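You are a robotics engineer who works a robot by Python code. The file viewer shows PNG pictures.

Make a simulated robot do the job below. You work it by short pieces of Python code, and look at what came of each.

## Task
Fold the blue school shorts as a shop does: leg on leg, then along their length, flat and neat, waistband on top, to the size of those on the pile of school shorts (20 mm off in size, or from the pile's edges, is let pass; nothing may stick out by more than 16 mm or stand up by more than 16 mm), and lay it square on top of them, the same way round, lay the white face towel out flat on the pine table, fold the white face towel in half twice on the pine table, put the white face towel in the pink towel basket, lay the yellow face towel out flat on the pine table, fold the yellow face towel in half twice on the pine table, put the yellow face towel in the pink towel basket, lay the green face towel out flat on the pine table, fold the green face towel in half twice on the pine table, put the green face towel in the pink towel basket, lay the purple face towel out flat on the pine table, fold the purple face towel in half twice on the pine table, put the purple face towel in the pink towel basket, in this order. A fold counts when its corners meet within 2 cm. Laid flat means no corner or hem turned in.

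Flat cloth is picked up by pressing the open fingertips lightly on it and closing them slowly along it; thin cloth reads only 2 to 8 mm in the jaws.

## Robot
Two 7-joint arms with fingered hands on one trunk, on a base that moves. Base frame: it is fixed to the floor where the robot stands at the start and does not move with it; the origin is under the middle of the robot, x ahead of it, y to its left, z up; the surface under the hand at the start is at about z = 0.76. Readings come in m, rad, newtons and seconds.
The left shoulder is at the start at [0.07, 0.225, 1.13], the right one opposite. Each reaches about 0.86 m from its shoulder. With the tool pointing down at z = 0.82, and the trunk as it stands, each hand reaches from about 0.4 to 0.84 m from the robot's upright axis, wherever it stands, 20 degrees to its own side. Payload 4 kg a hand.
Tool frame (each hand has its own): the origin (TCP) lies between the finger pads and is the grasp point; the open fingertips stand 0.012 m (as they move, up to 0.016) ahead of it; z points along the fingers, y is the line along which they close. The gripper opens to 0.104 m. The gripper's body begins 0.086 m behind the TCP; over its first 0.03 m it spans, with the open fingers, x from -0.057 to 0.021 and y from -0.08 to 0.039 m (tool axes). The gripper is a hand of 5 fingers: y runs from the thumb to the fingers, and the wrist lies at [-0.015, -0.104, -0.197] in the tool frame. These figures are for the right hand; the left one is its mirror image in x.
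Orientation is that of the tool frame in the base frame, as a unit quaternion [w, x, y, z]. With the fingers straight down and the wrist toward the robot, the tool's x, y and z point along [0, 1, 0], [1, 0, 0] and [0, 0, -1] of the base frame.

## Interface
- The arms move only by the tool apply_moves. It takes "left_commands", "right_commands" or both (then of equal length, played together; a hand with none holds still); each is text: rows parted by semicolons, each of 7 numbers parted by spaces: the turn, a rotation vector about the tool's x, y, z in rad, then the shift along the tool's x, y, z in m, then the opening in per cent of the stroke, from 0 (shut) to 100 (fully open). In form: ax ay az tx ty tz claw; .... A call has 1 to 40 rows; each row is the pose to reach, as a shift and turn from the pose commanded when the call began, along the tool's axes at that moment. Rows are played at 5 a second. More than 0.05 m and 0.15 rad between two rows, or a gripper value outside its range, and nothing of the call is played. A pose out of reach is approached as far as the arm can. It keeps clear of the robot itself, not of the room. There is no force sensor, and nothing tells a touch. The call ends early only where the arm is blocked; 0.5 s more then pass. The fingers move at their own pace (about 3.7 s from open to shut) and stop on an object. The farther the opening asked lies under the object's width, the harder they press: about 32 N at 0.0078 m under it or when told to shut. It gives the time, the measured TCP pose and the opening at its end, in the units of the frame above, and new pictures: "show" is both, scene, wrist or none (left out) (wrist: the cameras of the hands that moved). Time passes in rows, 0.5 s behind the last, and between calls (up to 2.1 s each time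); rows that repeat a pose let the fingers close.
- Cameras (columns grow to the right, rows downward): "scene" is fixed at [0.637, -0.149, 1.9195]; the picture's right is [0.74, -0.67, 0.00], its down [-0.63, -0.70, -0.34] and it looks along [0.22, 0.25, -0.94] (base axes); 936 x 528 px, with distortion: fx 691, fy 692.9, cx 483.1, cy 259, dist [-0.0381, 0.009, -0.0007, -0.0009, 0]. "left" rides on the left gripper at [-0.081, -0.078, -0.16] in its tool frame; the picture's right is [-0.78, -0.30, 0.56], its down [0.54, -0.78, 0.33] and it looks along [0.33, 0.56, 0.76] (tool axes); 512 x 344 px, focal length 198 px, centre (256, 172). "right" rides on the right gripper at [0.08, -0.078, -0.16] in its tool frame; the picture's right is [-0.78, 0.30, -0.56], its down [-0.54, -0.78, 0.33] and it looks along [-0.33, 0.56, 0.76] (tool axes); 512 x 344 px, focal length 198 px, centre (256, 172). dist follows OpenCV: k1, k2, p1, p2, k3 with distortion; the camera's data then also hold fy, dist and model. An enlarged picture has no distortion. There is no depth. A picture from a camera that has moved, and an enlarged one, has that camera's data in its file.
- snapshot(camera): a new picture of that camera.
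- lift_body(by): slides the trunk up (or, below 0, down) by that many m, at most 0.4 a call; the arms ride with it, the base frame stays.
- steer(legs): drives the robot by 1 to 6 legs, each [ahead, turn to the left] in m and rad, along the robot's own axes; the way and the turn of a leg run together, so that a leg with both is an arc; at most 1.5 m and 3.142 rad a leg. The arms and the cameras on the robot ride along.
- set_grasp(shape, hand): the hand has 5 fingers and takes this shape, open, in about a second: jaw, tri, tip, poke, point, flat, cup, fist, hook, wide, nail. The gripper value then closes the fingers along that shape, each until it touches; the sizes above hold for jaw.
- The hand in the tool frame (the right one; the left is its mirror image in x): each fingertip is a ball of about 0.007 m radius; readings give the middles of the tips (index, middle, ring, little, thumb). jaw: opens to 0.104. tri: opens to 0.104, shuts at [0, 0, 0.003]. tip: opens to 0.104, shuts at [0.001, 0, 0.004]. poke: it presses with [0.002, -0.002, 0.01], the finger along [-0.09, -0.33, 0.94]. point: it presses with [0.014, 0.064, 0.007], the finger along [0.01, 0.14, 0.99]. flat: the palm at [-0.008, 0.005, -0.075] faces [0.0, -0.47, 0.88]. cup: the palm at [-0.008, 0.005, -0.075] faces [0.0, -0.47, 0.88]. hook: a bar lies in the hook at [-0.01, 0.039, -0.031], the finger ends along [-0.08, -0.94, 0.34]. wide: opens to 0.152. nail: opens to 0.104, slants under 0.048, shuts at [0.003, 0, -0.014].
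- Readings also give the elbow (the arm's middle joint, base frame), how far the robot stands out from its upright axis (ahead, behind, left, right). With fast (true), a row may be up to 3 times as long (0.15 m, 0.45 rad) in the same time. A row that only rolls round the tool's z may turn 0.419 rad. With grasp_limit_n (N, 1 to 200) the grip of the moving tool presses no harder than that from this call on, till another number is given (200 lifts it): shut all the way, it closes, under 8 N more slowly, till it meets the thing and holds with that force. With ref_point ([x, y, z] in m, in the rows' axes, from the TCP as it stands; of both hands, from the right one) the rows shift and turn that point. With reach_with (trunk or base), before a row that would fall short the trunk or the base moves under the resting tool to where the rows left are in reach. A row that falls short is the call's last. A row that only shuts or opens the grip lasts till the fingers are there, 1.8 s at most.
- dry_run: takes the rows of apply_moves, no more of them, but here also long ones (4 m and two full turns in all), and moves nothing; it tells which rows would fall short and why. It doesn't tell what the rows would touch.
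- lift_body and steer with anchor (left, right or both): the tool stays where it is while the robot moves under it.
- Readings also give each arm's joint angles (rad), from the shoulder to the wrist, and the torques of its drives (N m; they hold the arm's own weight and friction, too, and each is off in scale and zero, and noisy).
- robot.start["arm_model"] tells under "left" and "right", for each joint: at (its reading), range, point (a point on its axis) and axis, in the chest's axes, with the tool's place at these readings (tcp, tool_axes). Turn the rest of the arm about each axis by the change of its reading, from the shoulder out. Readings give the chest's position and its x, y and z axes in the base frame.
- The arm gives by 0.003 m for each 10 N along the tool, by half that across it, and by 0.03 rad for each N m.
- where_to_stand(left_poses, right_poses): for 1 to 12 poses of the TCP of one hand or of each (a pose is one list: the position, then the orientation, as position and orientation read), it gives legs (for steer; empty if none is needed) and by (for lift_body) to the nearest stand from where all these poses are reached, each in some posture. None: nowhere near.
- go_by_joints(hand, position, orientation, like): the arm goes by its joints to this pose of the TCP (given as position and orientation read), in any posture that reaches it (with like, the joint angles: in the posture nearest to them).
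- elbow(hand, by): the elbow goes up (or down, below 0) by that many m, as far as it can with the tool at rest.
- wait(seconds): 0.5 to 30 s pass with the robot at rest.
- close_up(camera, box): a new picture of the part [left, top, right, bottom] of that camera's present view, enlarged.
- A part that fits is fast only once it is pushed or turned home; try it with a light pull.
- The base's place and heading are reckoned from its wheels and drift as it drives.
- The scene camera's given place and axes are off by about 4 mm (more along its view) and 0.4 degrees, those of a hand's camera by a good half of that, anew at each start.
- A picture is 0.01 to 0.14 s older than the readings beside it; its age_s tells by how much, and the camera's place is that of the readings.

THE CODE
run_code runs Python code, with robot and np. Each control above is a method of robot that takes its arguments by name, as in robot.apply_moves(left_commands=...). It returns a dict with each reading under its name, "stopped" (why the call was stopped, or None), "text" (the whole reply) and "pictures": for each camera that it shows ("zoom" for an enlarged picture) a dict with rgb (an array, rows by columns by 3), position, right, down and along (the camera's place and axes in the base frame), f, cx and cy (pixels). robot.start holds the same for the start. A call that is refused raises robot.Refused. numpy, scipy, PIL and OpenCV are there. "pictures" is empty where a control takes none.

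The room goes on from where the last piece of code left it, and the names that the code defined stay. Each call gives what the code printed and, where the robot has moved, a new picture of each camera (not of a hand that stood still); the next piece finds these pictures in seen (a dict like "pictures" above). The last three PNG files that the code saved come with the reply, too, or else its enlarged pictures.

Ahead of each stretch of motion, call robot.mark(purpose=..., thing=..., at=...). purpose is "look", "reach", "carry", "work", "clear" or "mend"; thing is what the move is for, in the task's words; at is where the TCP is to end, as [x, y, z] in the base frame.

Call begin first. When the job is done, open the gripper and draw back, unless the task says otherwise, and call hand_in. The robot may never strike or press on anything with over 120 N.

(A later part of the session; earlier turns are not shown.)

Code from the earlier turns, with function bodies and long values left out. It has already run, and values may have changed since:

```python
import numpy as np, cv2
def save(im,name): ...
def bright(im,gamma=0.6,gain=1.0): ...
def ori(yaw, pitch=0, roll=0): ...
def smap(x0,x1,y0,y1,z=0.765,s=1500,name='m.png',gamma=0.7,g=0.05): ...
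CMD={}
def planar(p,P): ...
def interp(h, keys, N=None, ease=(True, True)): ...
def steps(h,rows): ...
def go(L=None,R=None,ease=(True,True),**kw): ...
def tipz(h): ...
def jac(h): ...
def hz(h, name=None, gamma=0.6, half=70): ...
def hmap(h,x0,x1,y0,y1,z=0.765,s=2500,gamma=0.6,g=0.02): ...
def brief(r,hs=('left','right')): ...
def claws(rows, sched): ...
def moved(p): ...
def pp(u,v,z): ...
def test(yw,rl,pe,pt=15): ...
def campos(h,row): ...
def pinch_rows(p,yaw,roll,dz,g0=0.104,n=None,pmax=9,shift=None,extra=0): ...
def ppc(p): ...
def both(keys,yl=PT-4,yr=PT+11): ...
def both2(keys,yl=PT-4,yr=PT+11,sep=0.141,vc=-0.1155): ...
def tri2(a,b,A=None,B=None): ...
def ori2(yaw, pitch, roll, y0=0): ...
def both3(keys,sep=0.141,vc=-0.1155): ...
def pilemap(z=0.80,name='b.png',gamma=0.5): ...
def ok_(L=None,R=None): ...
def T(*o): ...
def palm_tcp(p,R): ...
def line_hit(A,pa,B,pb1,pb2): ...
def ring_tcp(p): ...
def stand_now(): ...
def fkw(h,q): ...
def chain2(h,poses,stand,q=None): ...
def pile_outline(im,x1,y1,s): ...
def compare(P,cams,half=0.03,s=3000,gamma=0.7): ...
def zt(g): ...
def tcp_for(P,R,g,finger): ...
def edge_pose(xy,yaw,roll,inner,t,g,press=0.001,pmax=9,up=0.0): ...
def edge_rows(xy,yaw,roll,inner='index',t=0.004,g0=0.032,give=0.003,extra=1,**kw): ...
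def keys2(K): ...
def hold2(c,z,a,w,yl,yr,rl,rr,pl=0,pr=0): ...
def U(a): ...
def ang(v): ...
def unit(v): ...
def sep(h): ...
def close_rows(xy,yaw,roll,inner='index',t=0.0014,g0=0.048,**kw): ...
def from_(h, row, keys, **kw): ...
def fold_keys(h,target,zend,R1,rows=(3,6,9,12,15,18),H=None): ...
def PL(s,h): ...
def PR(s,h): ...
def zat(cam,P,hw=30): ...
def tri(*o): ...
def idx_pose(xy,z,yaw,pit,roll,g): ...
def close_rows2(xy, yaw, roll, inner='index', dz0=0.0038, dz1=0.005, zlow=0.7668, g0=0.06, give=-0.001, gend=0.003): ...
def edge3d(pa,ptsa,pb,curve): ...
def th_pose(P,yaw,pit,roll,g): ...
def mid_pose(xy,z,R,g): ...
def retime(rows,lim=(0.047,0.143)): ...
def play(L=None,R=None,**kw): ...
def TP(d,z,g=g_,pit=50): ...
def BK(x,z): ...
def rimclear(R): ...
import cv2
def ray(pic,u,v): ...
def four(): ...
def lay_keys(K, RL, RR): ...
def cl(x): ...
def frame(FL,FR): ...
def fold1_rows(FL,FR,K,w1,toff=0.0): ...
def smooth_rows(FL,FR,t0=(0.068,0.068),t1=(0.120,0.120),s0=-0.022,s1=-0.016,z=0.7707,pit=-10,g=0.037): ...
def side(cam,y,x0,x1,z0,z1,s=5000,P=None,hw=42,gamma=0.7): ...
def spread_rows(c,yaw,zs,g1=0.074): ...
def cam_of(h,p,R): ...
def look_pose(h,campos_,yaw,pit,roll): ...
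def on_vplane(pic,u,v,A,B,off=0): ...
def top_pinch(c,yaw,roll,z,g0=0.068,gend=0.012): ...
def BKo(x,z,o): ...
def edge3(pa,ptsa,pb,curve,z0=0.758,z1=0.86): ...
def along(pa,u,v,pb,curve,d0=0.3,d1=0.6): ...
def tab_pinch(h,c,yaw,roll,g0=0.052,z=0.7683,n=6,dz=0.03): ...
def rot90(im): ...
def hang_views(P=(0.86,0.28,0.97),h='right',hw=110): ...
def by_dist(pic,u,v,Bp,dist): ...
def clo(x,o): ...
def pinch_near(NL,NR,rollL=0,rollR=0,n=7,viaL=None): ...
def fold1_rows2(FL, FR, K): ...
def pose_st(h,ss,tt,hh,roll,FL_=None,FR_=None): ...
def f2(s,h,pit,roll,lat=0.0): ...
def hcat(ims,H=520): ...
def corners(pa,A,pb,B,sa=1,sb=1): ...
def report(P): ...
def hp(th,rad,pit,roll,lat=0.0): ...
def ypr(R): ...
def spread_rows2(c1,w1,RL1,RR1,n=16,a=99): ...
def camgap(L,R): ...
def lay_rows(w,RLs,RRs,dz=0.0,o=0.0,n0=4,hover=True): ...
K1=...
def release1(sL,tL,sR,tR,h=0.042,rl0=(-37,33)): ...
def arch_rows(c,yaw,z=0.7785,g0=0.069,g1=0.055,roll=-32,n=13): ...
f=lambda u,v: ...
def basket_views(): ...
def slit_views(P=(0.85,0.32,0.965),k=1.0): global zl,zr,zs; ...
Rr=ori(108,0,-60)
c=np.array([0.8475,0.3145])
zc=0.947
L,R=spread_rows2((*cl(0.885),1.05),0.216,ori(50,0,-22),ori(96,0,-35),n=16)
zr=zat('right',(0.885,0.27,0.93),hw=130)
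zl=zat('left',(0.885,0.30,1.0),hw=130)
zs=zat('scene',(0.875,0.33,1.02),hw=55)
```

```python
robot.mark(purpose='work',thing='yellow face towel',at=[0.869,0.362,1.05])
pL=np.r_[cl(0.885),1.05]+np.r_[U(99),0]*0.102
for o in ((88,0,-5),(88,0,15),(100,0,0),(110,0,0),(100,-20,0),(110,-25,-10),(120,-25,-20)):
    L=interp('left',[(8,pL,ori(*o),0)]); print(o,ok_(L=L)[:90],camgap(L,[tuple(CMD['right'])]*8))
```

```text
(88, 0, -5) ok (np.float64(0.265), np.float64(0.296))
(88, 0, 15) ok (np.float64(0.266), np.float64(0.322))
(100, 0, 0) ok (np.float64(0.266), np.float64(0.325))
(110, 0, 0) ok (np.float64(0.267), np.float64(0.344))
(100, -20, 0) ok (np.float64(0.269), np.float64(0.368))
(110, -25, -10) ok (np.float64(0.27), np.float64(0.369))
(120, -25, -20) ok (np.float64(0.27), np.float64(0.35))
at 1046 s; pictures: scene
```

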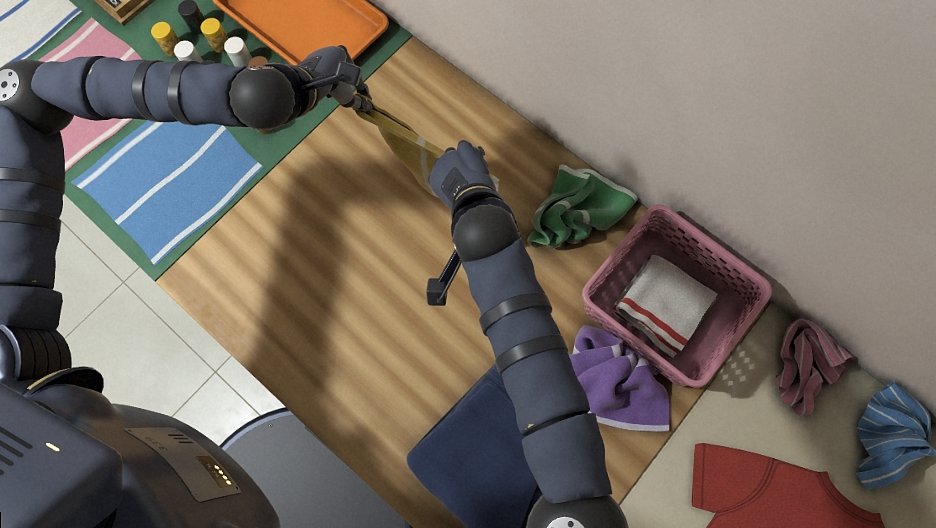

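```python
L=interp('left',[(9,pL,ori(105,-12,-8),0)])
play(L=L,grasp_limit_n=12)
print(sep('left'),sep('right'))
def sheet_views():
    global zr,zl,zs
    zr=zat('right',(0.885,0.27,0.93),hw=140); save(cv2.resize(bright(zr['rgb'],0.6),None,fx=2,fy=2,interpolation=cv2.INTER_CUBIC),'a.png')
    zl=zat('left',(0.885,0.30,1.0),hw=130); save(cv2.resize(bright(zl['rgb'],0.6),None,fx=2,fy=2,interpolation=cv2.INTER_CUBIC),'b.png')
    zs=zat('scene',(0.875,0.30,0.98),hw=100); save(bright(zs['rgb'],0.6),'c.png')
sheet_views()
```

```text
t 1047.9 stopped: None chest z 1.1284 
   left [0.8686 0.3607 1.0494] err [-0.4  0.  -0.6] rot 0.003 gap 0.0000 q [ 1.95  0.37 -1.79  1.23  1.55 -1.88  2.47]
0.012482387592123551 0.01479526951427381
at 1050 s; pictures: scene, left, a.png, b.png, c.png
```

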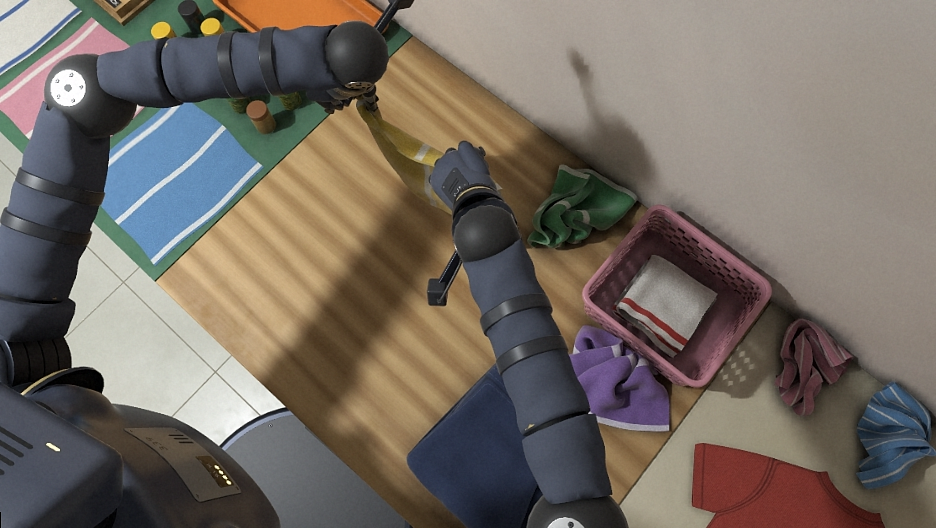

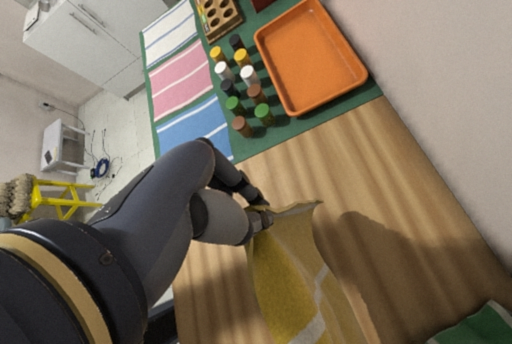

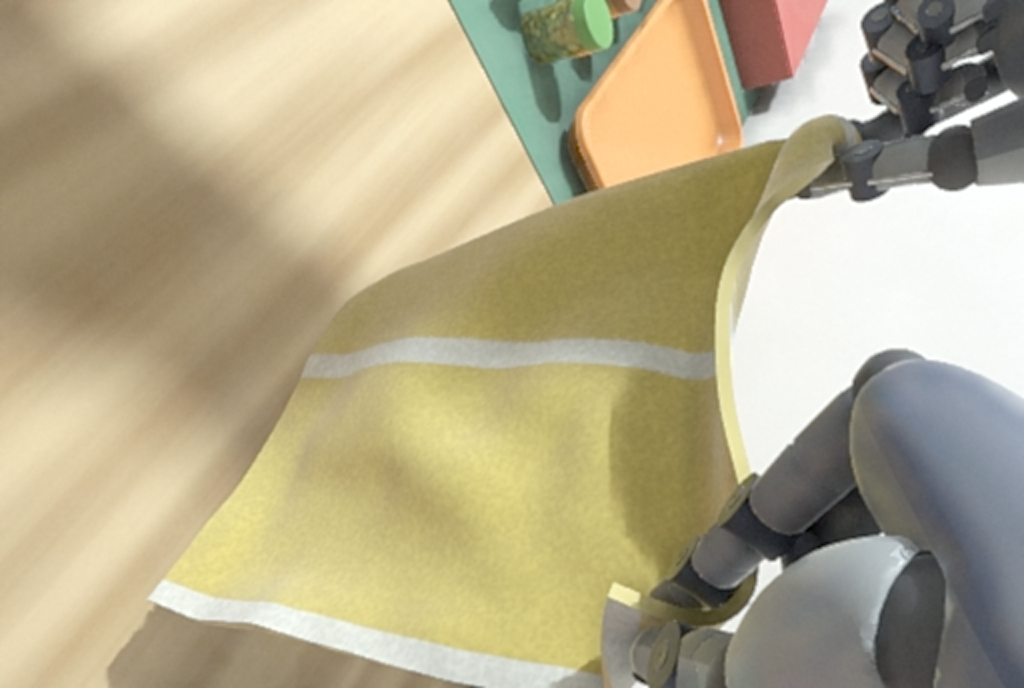

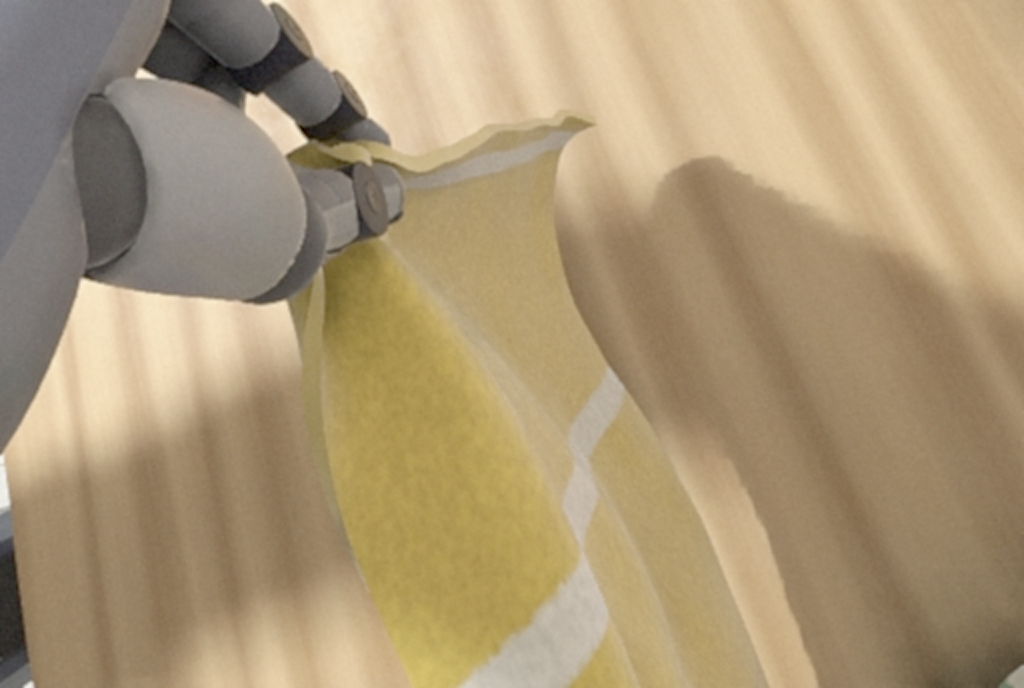

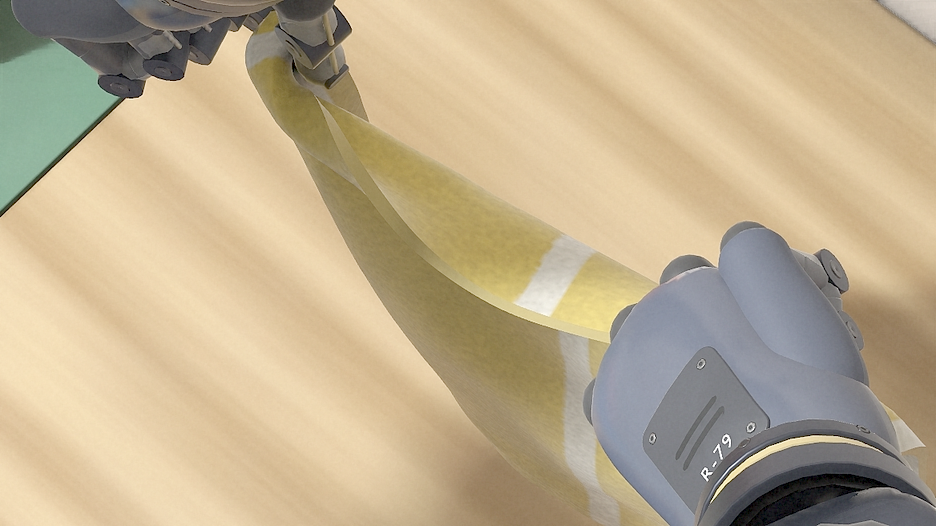

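```python
print('A',by_dist(zl,298,61.5,CMD['left'][0],0.228),'D',by_dist(zr,76,299,CMD['right'][0],0.25))
def lay2(w,RLs,RRs,dz=0.0,o=0.0,n0=4,w0=None):
    K=[(n0,clo(0.905,o),1.006+dz,0.1),(n0+4,clo(0.862,o),0.982+dz*0.8,0.3),(n0+8,clo(0.80,o),0.937+dz*0.5,0.55),(n0+13,clo(0.722,o),0.868+dz*0.2,0.85),(n0+19,clo(0.66,o),0.815,1.0)]
    d=np.r_[U(99),0]; out=[]
    for h,sg,(a,b) in (('left',1,RLs),('right',-1,RRs)):
        a=np.array(a,float); b=np.array(b,float)
        out.append(interp(h,[(row,np.r_[c,z]+sg*d*w/2,ori(*(a+(b-a)*f)),0) for row,c,z,f in K]))
    return out
for e in ((105,-12,-8),(100,-20,-15),(90,-20,-20),(80,-20,-20),(70,-15,-20)):
    L,R=lay2(0.222,((105,-12,-8),e),((96,0,-35),(90,0,-35)),dz=-0.005)
    print(e,ok_(L=L,R=R)[:150],camgap(L,R))
```

```text
A [0.9178 0.3804 0.828 ] D [0.9155 0.1435 0.8005]
(105, -12, -8) left hand would fall short: row 18.. (row 18: joint 6, 7 at its end (1 is at the shoulder); short by 0.01 m and 0.0 rad; another posture of the arm re (np.float64(0.342), np.float64(0.342))
(100, -20, -15) ok (np.float64(0.342), np.float64(0.342))
(90, -20, -20) ok (np.float64(0.329), np.float64(0.329))
(80, -20, -20) ok (np.float64(0.326), np.float64(0.326))
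(70, -15, -20) ok (np.float64(0.308), np.float64(0.308))
at 1050 s; pictures: scene
```

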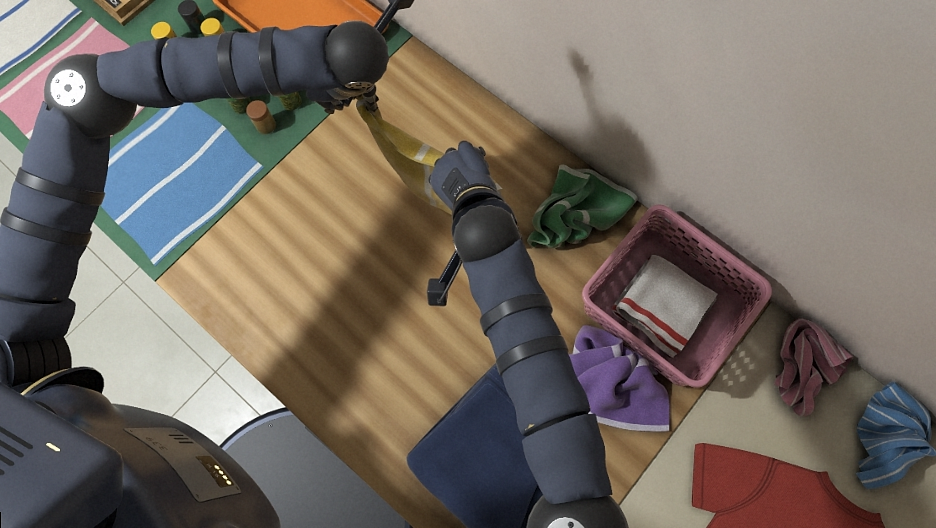

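```python
robot.mark(purpose='work',thing='yellow face towel',at=[0.66,0.335,0.815])
def lay2(w,RLs,RRs,dz=0.0,o=0.0,n0=4,short=(0,0)):
    K=[(n0,clo(0.905,o),1.006+dz,0.1),(n0+4,clo(0.862,o),0.982+dz*0.8,0.3),(n0+8,clo(0.80,o),0.937+dz*0.5,0.55),(n0+13,clo(0.722,o),0.868+dz*0.2,0.85),(n0+19,clo(0.66,o),0.815,1.0)]
    d=np.r_[U(99),0]; out=[]
    for h,sg,(a,b),sh in (('left',1,RLs,short[0]),('right',-1,RRs,short[1])):
        a=np.array(a,float); b=np.array(b,float)
        out.append(interp(h,[(row,np.r_[c,z]+sg*d*w/2+sh*np.r_[U(9)*np.sin(f*np.pi/2),-np.cos(f*np.pi/2)],ori(*(a+(b-a)*f)),0) for row,c,z,f in K]))
    return out
L,R=lay2(0.220,((105,-12,-8),(82,-20,-20)),((96,0,-35),(90,0,-35)),dz=0.0,short=(0.018,0))
print(ok_(L=L,R=R),camgap(L,R))
play(L=L,R=R,grasp_limit_n=12)
print(sep('left'),sep('right'))
smap(0.56,0.98,0.03,0.47,z=0.765,s=1800,name='a.png')
save(hcat([hz('left',half=90),hz('right',half=90)]),'b.png')
```

```text
ok (np.float64(0.335), np.float64(0.335))
t 1054.8 stopped: None chest z 1.1286 
   left [0.6599 0.3356 0.8145] err [-0.7 -0.2 -0.5] rot 0.004 gap 0.0000 q [ 1.51  0.91 -1.96  2.37  0.8  -1.48  2.92]
   right [0.6758 0.1159 0.8147] err [-1.4  0.2 -0.3] rot 0.005 gap 0.0000 q [ 1.38  0.68 -1.98  2.38  0.2  -1.    0.54]
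0.012796874618437114 0.01479526951427381
map: x=0.980-row/1800  y=0.470-col/1800
at 1055 s; pictures: scene, right, left, a.png, b.png
```

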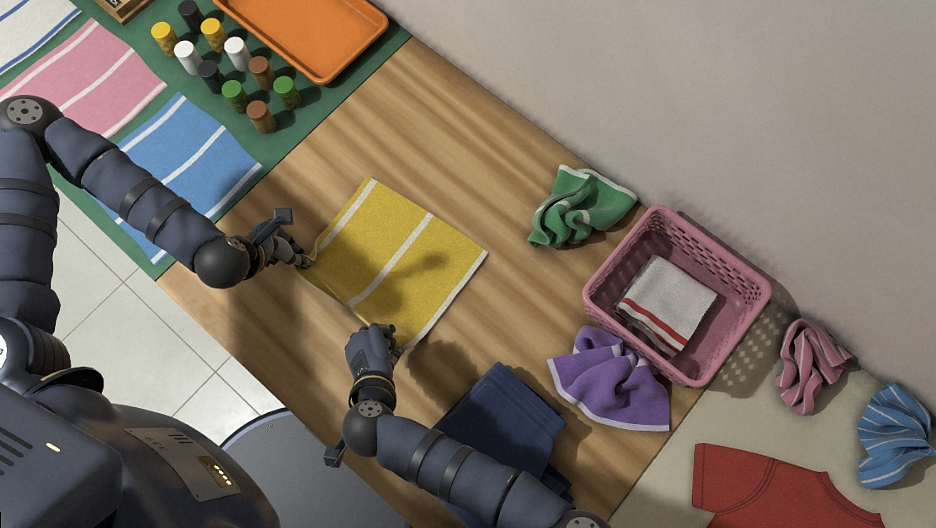

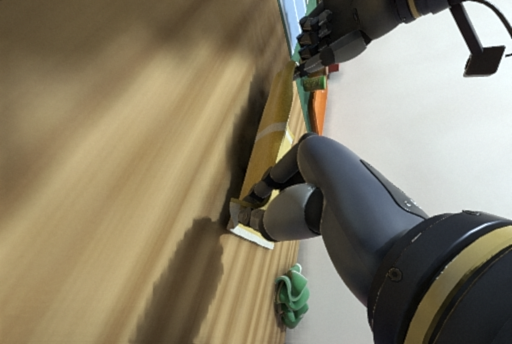

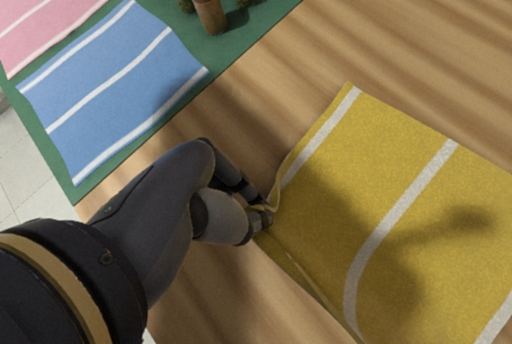

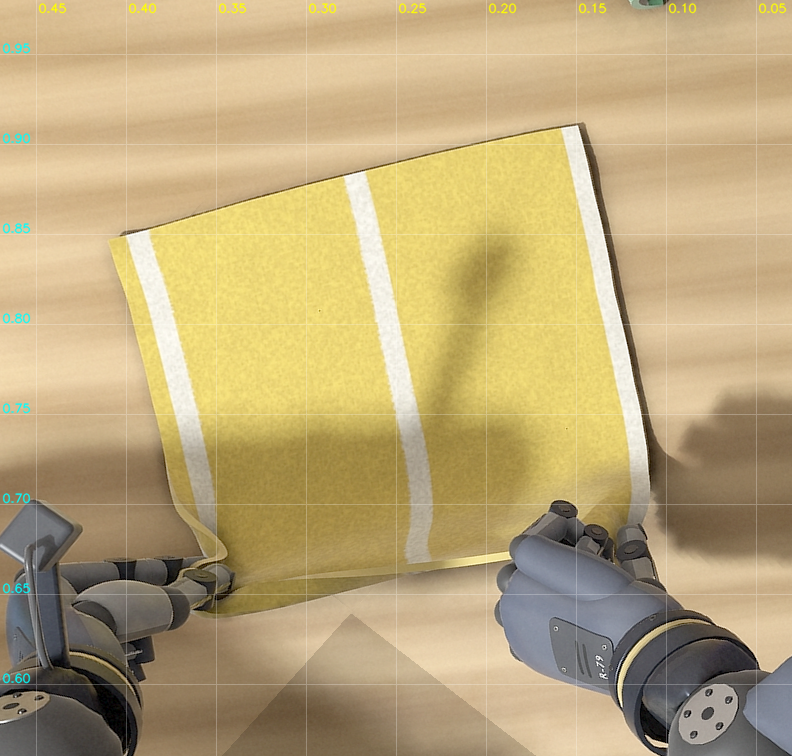

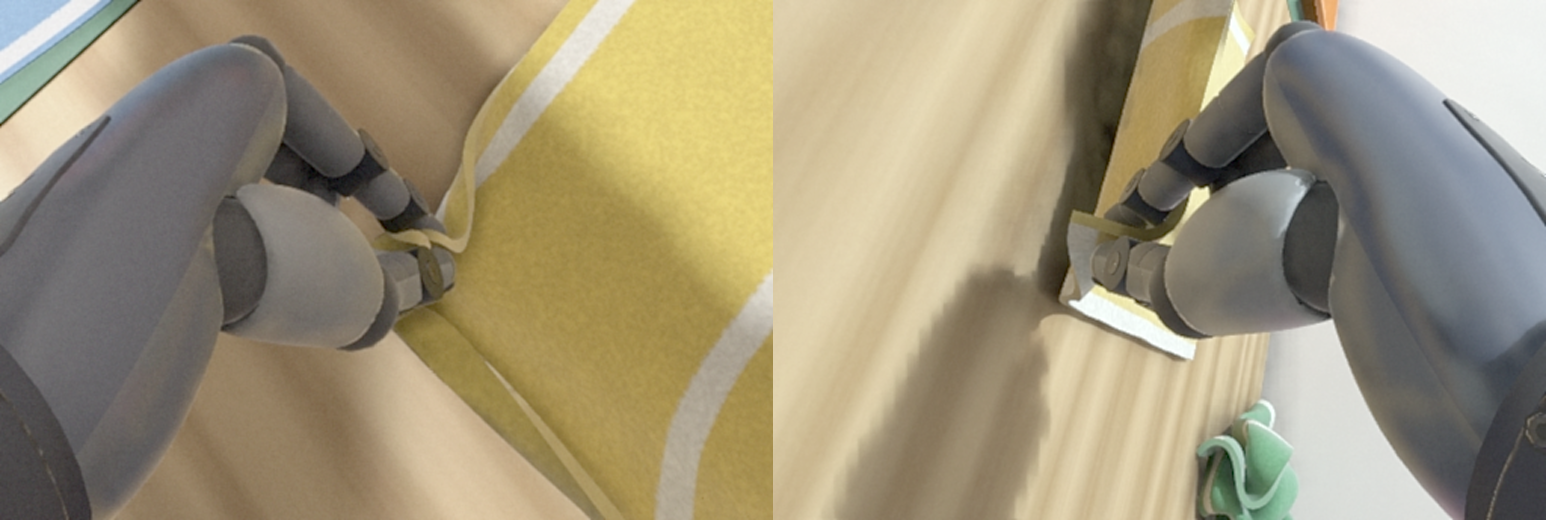

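```python
robot.mark(purpose='clear',thing='yellow face towel',at=[0.62,0.36,0.84])
L=claws(interp('left',[(4,(0.642,0.337,0.806),ori(78,-20,-20),0),(9,(0.628,0.350,0.809),ori(70,-18,-18),40),(14,(0.612,0.360,0.835),ori(48,-12,-14),46)]),{0:0,4:40})
R=claws(interp('right',[(4,(0.661,0.113,0.806),ori(88,0,-32),0),(9,(0.649,0.098,0.805),ori(86,0,-28),40),(14,(0.622,0.083,0.815),ori(84,0,-20),46)]),{0:0,4:40})
print(ok_(L=L,R=R),camgap(L,R))
play(L=L,R=R,grasp_limit_n=12)
smap(0.54,0.96,0.03,0.47,z=0.765,s=1800,name='a.png')
save(hcat([hz('left',half=110),hz('right',half=110)]),'b.png')
```

```text
left hand would fall short: row 13.. (row 13: joint 4 at its end (1 is at the shoulder); short by 0.005 m and 0.035 rad; the last pose is in reach wit (np.float64(0.322), np.float64(0.322))
DRY: left hand would fall short: row 13, 14 (row 13: joint 4 at its end (1 is at the shoulder); short by 0.005 m and 0.035 rad; the last pose is in reach with the trunk moved by 0.05 m; with reach_with the robot looks for a place from which the rows are in reach)
Traceback (most recent call last):
  File "code426", line 5, in <module>
    play(L=L,R=R,grasp_limit_n=12)
    ~~~~^^^^^^^^^^^^^^^^^^^^^^^^^^
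  File "code168", line 22, in play
    return _play0(rows.get('left'),rows.get('right'),**kw)
  File "code29", line 20, in play
    if not ok: raise RuntimeError('not in reach; nothing moved')
               ^^^^^^^^^^^^^^^^^^^^^^^^^^^^^^^^^^^^^^^^^^^^^^^^^
RuntimeError: not in reach; nothing moved
at 1055 s; pictures: scene
```

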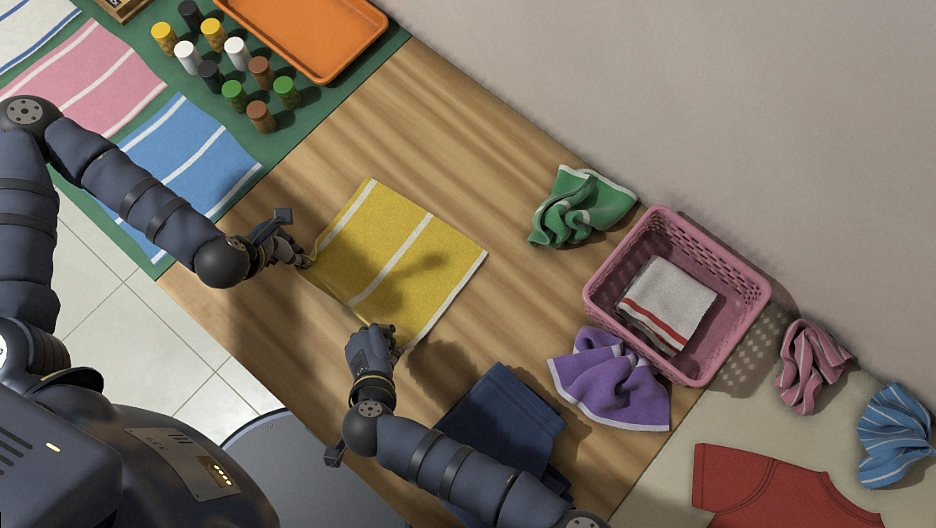

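```python
L=claws(interp('left',[(4,(0.642,0.337,0.806),ori(78,-20,-20),0),(9,(0.628,0.350,0.809),ori(72,-22,-16),40),(14,(0.622,0.364,0.838),ori(50,-22,-12),46)]),{0:0,4:40})
print(ok_(L=L,R=R),camgap(L,R))
play(L=L,R=R,grasp_limit_n=12)
smap(0.54,0.96,0.03,0.47,z=0.765,s=1800,name='a.png')
save(hcat([hz('left',half=110),hz('right',half=110)]),'b.png')
```

```text
ok (np.float64(0.328), np.float64(0.36))
t 1058.1 stopped: None chest z 1.1286 
   left [0.6213 0.3637 0.8374] err [-0.7 -0.3 -0.6] rot 0.004 gap 0.0409 q [ 1.63  1.19 -1.96  2.41  0.99 -1.26  2.08]
   right [0.621  0.0827 0.8151] err [-1.  -0.3  0.1] rot 0.002 gap 0.0410 q [ 1.37  0.8  -1.95  2.51  0.39 -1.    0.62]
map: x=0.960-row/1800  y=0.470-col/1800
at 1058 s; pictures: scene, right, left, a.png, b.png
```

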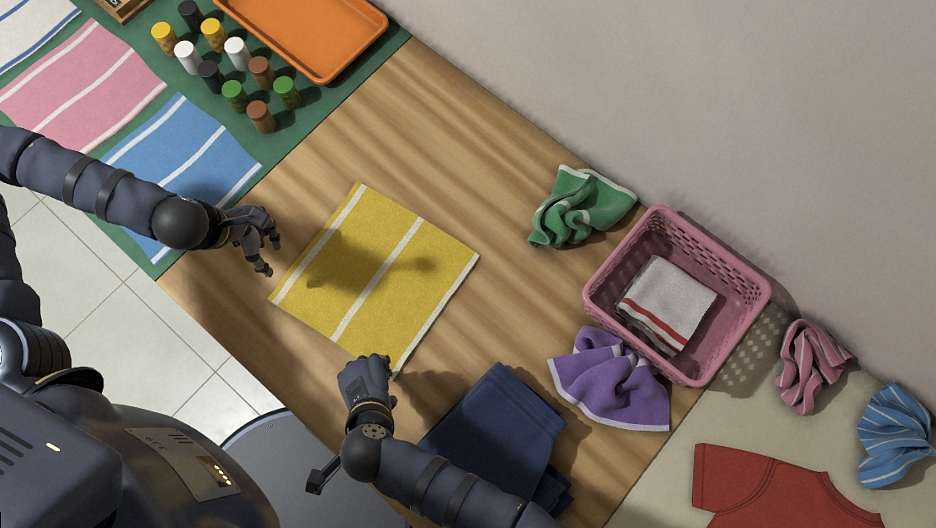

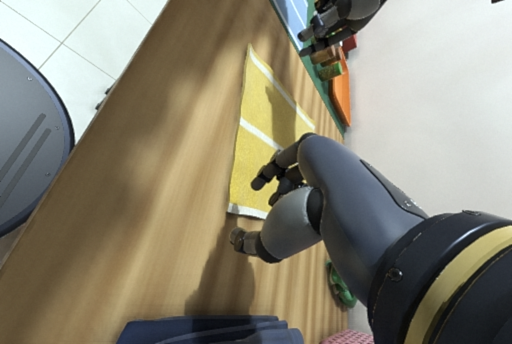

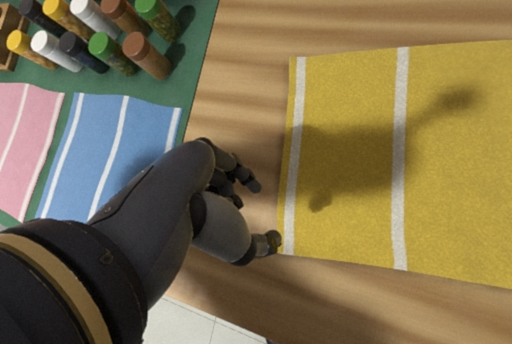

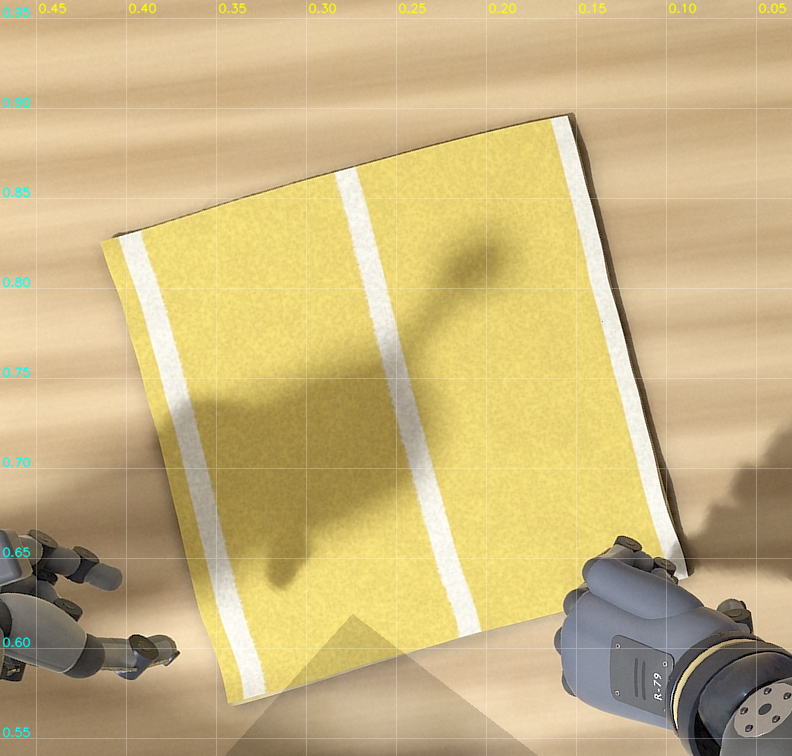

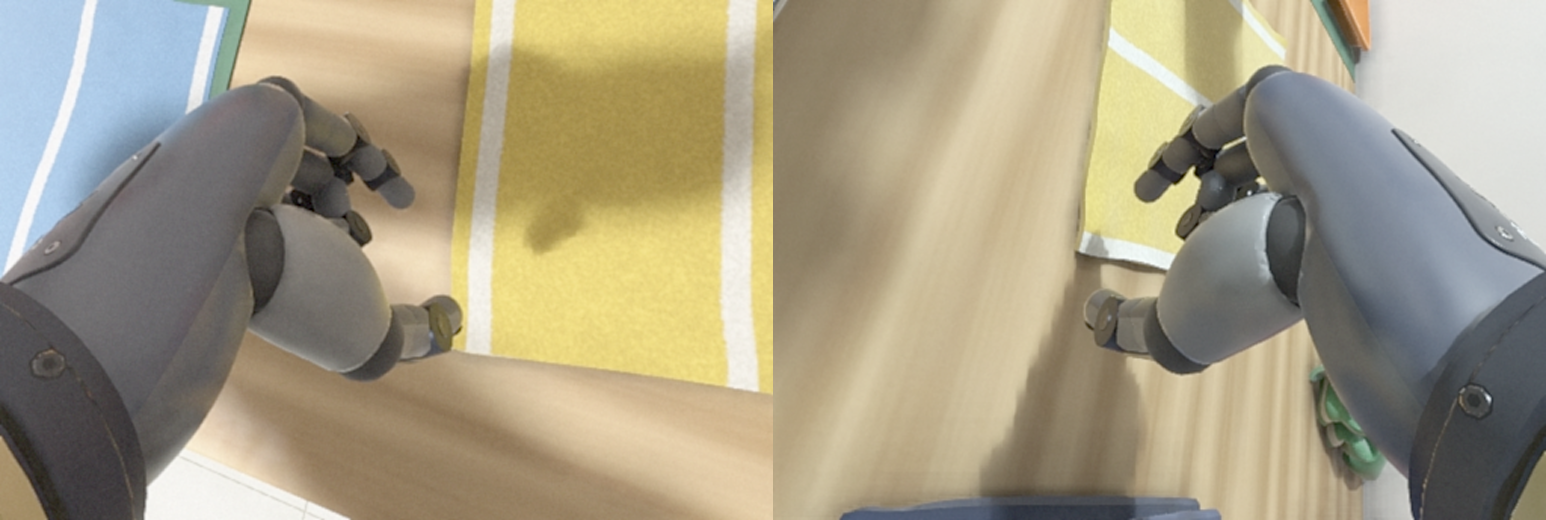

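```python
NL=np.array([0.570,0.343]); NR=np.array([0.639,0.087]); FL=np.array([0.826,0.413]); FR=np.array([0.896,0.155])
robot.mark(purpose='reach',thing='yellow face towel',at=[0.59,0.33,0.77])
L=interp('left',[(7,(0.622,0.36,0.858),ori(-5,-12,-8),46),(15,(0.598,0.345,0.845),ori(-61,0,-4),46)])
R=interp('right',[(7,(0.642,0.092,0.848),ori(88,0,-6),46),(15,(0.648,0.098,0.845),ori(91,0,0),46)])
print(ok_(L=L,R=R),camgap(L,R))
old=dict(CMD); CMD['left']=list(L[-1]); CMD['right']=list(R[-1])
L2,R2=pinch_near(NL,NR,rollL=-4,n=6); CMD.update(old)
print(ok_(L=L+L2,R=R+R2),camgap(L2,R2))
```

```text
ok (np.float64(0.295), np.float64(0.368))
ok (np.float64(0.31), np.float64(0.31))
at 1058 s; pictures: scene
```

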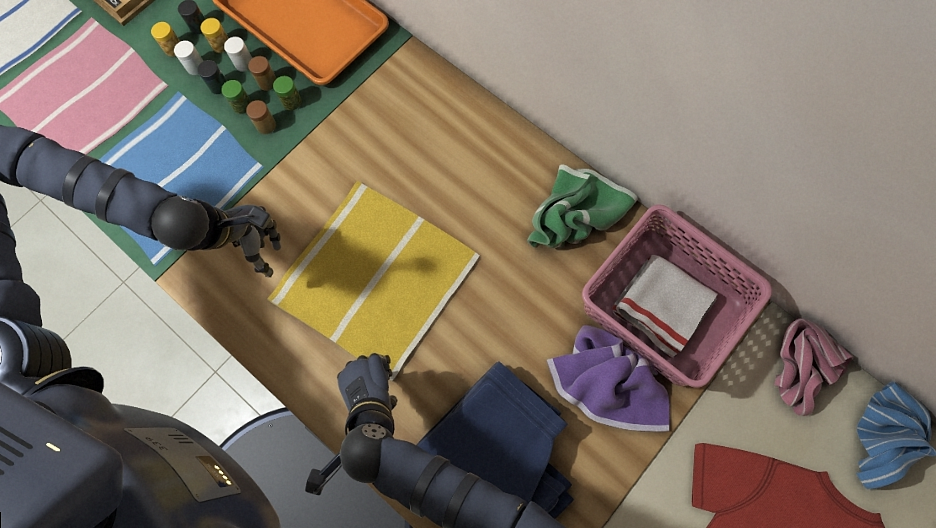

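```python
play(L=L,R=R,grasp_limit_n=12)
save(hcat([hmap('left',0.54,0.68,0.27,0.41,z=0.765,s=4000),hmap('right',0.60,0.74,0.03,0.17,z=0.765,s=4000)]),'a.png')
smap(0.54,0.96,0.03,0.47,z=0.765,s=1800,name='b.png')
zl=zat('left',(0.76,0.39,0.765),hw=60); save(cv2.resize(bright(zl['rgb'],0.6),None,fx=1.5,fy=1.5,interpolation=cv2.INTER_CUBIC),'c.png')
```

```text
t 1062.0 stopped: None chest z 1.133 
   left [0.5971 0.3447 0.8447] err [-0.9 -0.3 -0.3] rot 0.003 gap 0.0464 q [ 1.64  1.34 -2.    2.28  1.67 -0.7  -0.42]
   right [0.6473 0.0981 0.845 ] err [-0.7  0.1  0. ] rot 0.006 gap 0.0462 q [ 1.67  0.78 -2.02  2.23  1.34 -0.58  0.07]
map: x=0.960-row/1800  y=0.470-col/1800
at 1062 s; pictures: scene, right, left, a.png, b.png, c.png
```

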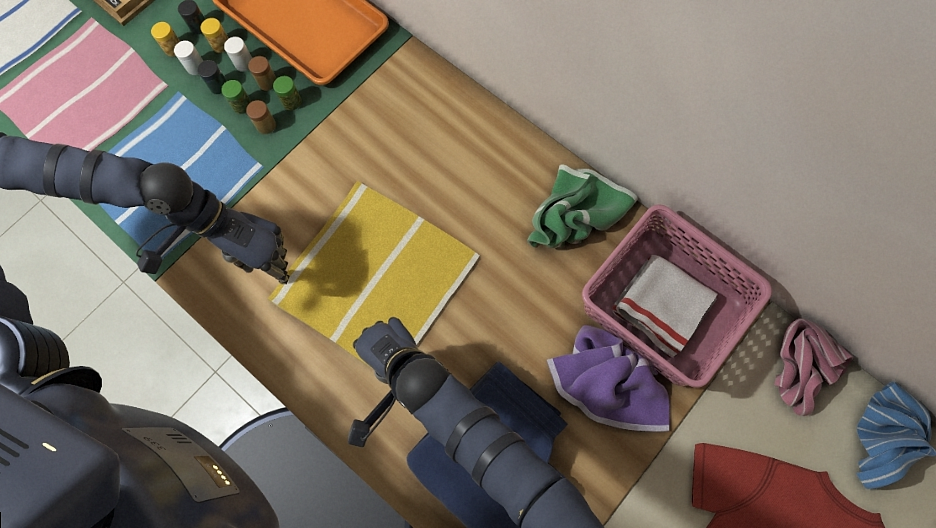

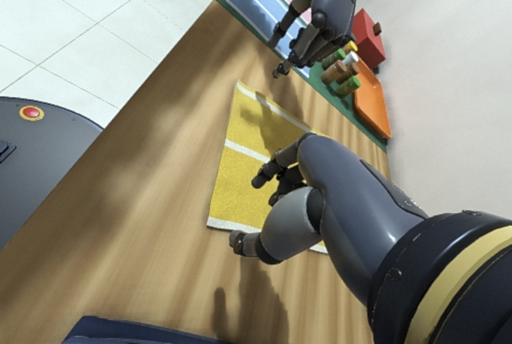

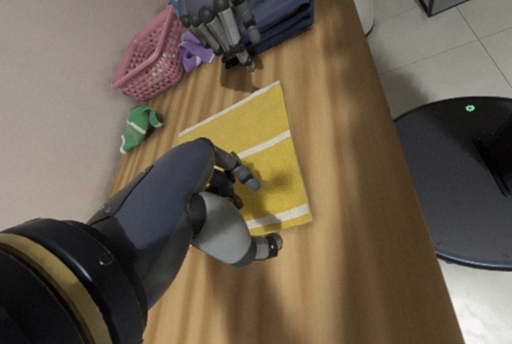

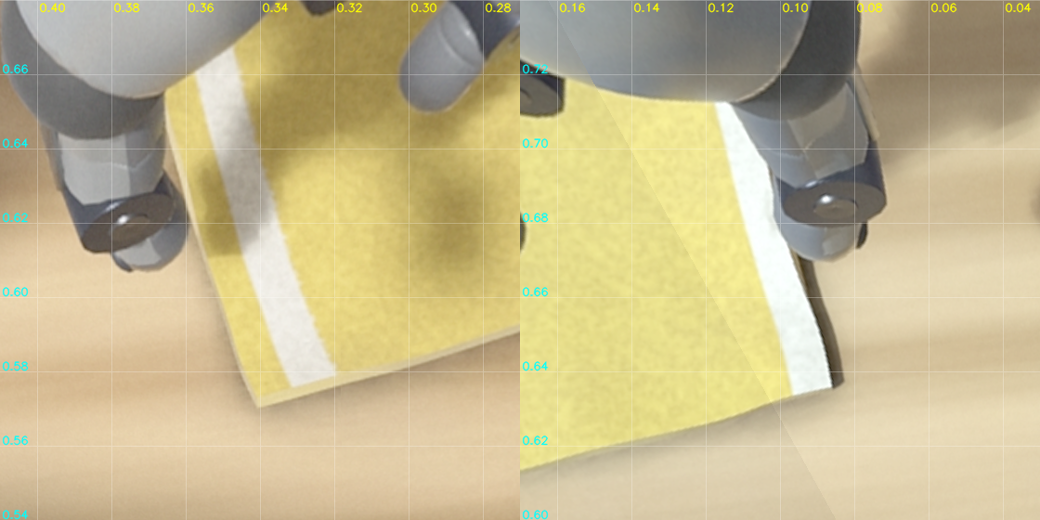

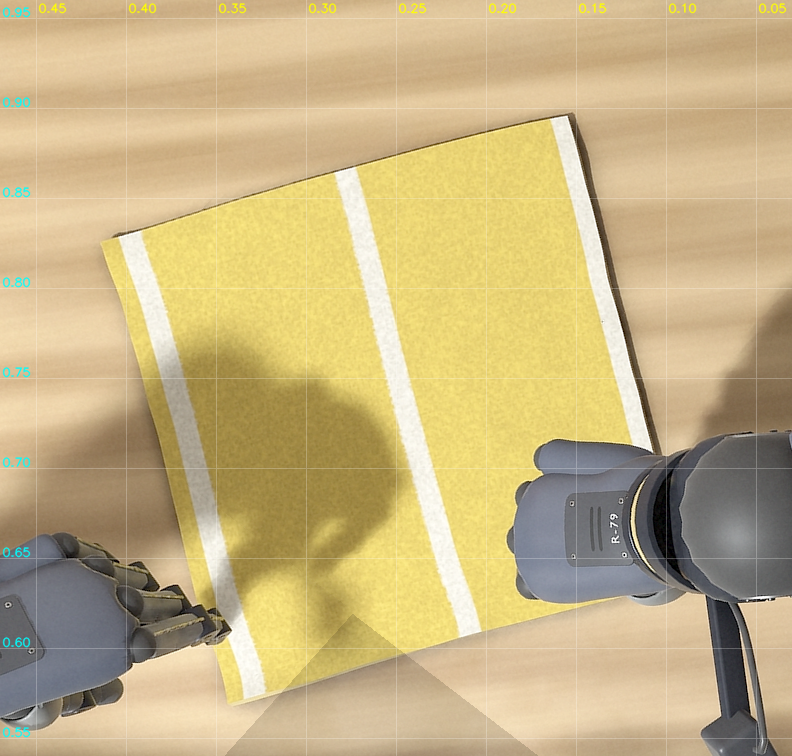

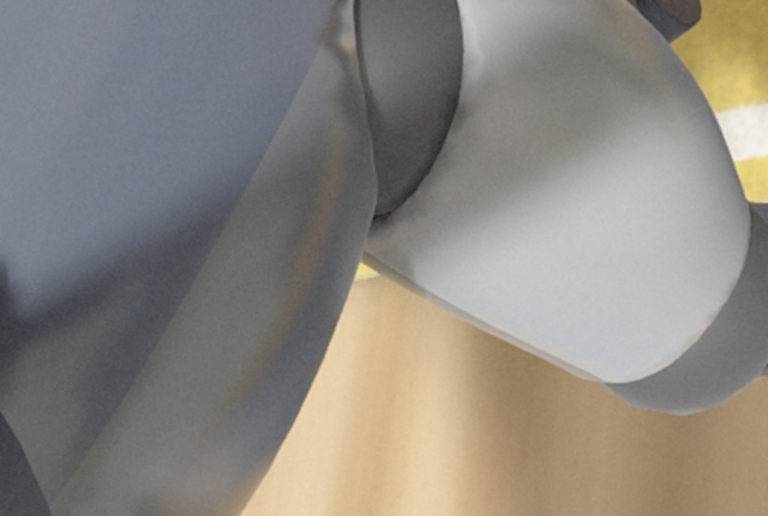

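```python
NL=np.array([0.572,0.340]); NR=np.array([0.6365,0.086]); FL=np.array([0.826,0.411]); FR=np.array([0.895,0.154])
L,R=pinch_near(NL,NR,rollL=-4,n=7)
play(L=L,R=R,grasp_limit_n=12)
print(sep('left'),sep('right'), np.linalg.norm(CMD['left'][0]-CMD['right'][0]))
save(hcat([hz('left',half=80),hz('right',half=80)]),'a.png')
smap(0.54,0.96,0.03,0.47,z=0.765,s=1800,name='b.png')
```

```text
t 1066.7 stopped: None chest z 1.1291 
   left [0.6073 0.3084 0.8012] err [-0.5 -0.9 -0. ] rot 0.007 gap 0.0000 q [ 1.56  1.18 -2.07  2.24  1.49 -0.54 -0.26]
   right [0.6521 0.1305 0.8008] err [-1.   0.4 -0.4] rot 0.001 gap 0.0000 q [ 1.53  0.67 -2.    2.13  1.17 -0.55  0.18]
0.017024981644630344 0.017918147225648082 0.18488572006592524
map: x=0.960-row/1800  y=0.470-col/1800
at 1067 s; pictures: scene, right, left, a.png, b.png
```

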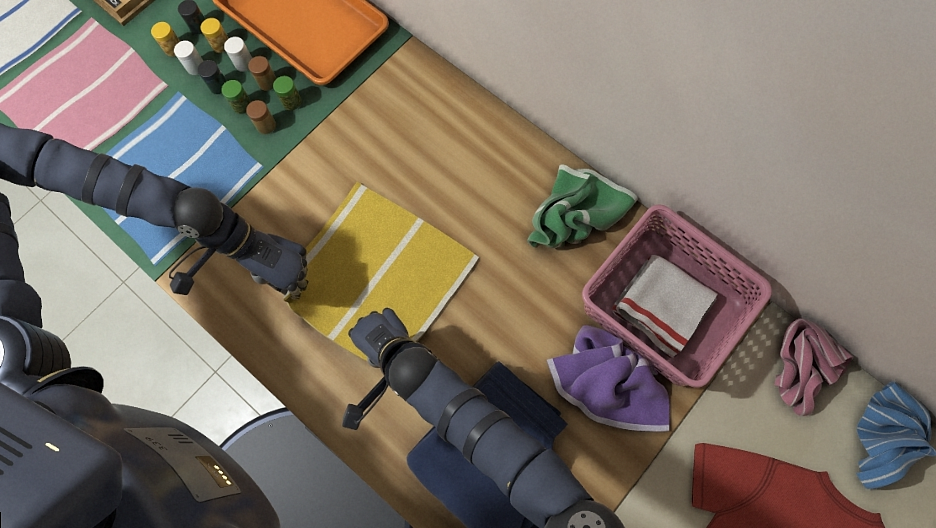

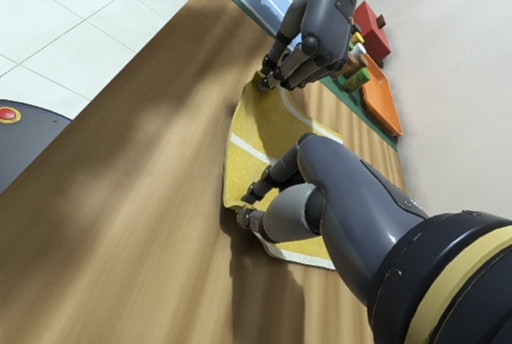

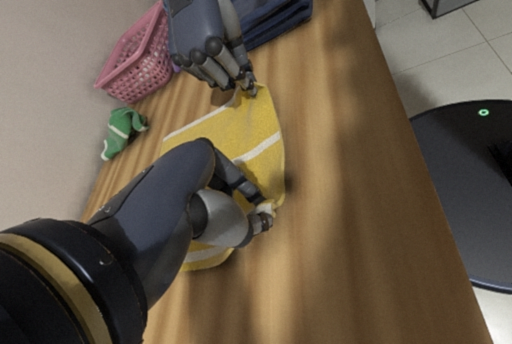

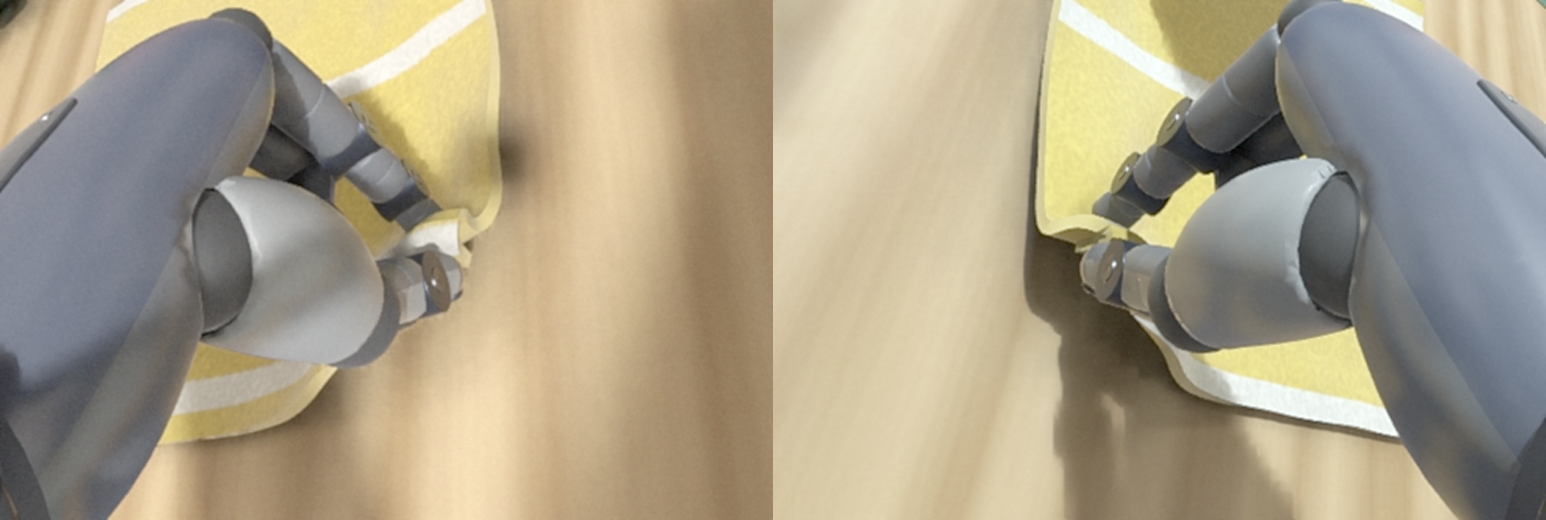

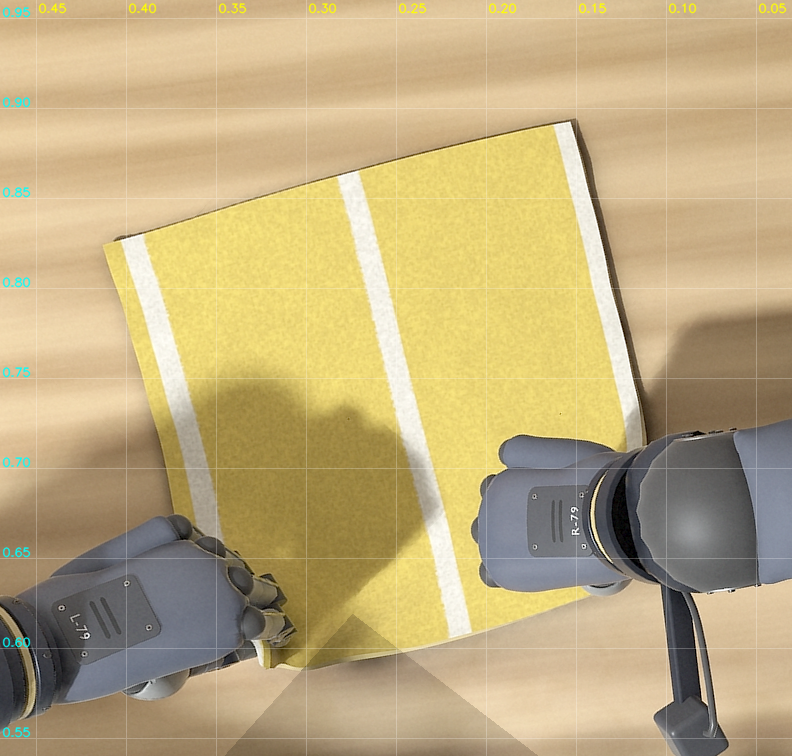

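```python
FL=np.array([0.8235,0.410]); FR=np.array([0.892,0.153])
robot.mark(purpose='work',thing='yellow face towel',at=[0.80,0.27,0.807])
L,R=fold1_rows(FL,FR,K1,0.198,toff=-0.001)
print(ok_(L=L,R=R),camgap(L,R))
play(L=L,R=R,grasp_limit_n=12)
print(sep('left'),sep('right'))
smap(0.62,0.94,0.06,0.46,z=0.768,s=2200,name='a.png',g=0.02)
save(hcat([hmap('left',0.66,0.86,0.28,0.44,z=0.768,s=3000),hmap('right',0.72,0.92,0.08,0.24,z=0.768,s=3000)]),'b.png')
save(hcat([hz('left',half=110),hz('right',half=110)]),'c.png')
```

```text
ok (np.float64(0.307), np.float64(0.362))
t 1070.8 stopped: None chest z 1.1293 
   left [0.7757 0.3611 0.8064] err [-0.8 -0.2 -0.6] rot 0.004 gap 0.0000 q [ 1.31  0.64 -1.67  0.95  2.45 -1.36 -0.93]
   right [0.8266 0.17   0.8072] err [-0.9  0.1  0.2] rot 0.004 gap 0.0000 q [ 1.32  0.16 -1.64  0.66  2.36 -1.37 -0.93]
0.016268374227316015 0.017224691579241704
map: x=0.940-row/2200  y=0.460-col/2200
at 1071 s; pictures: scene, right, left, a.png, b.png, c.png
```

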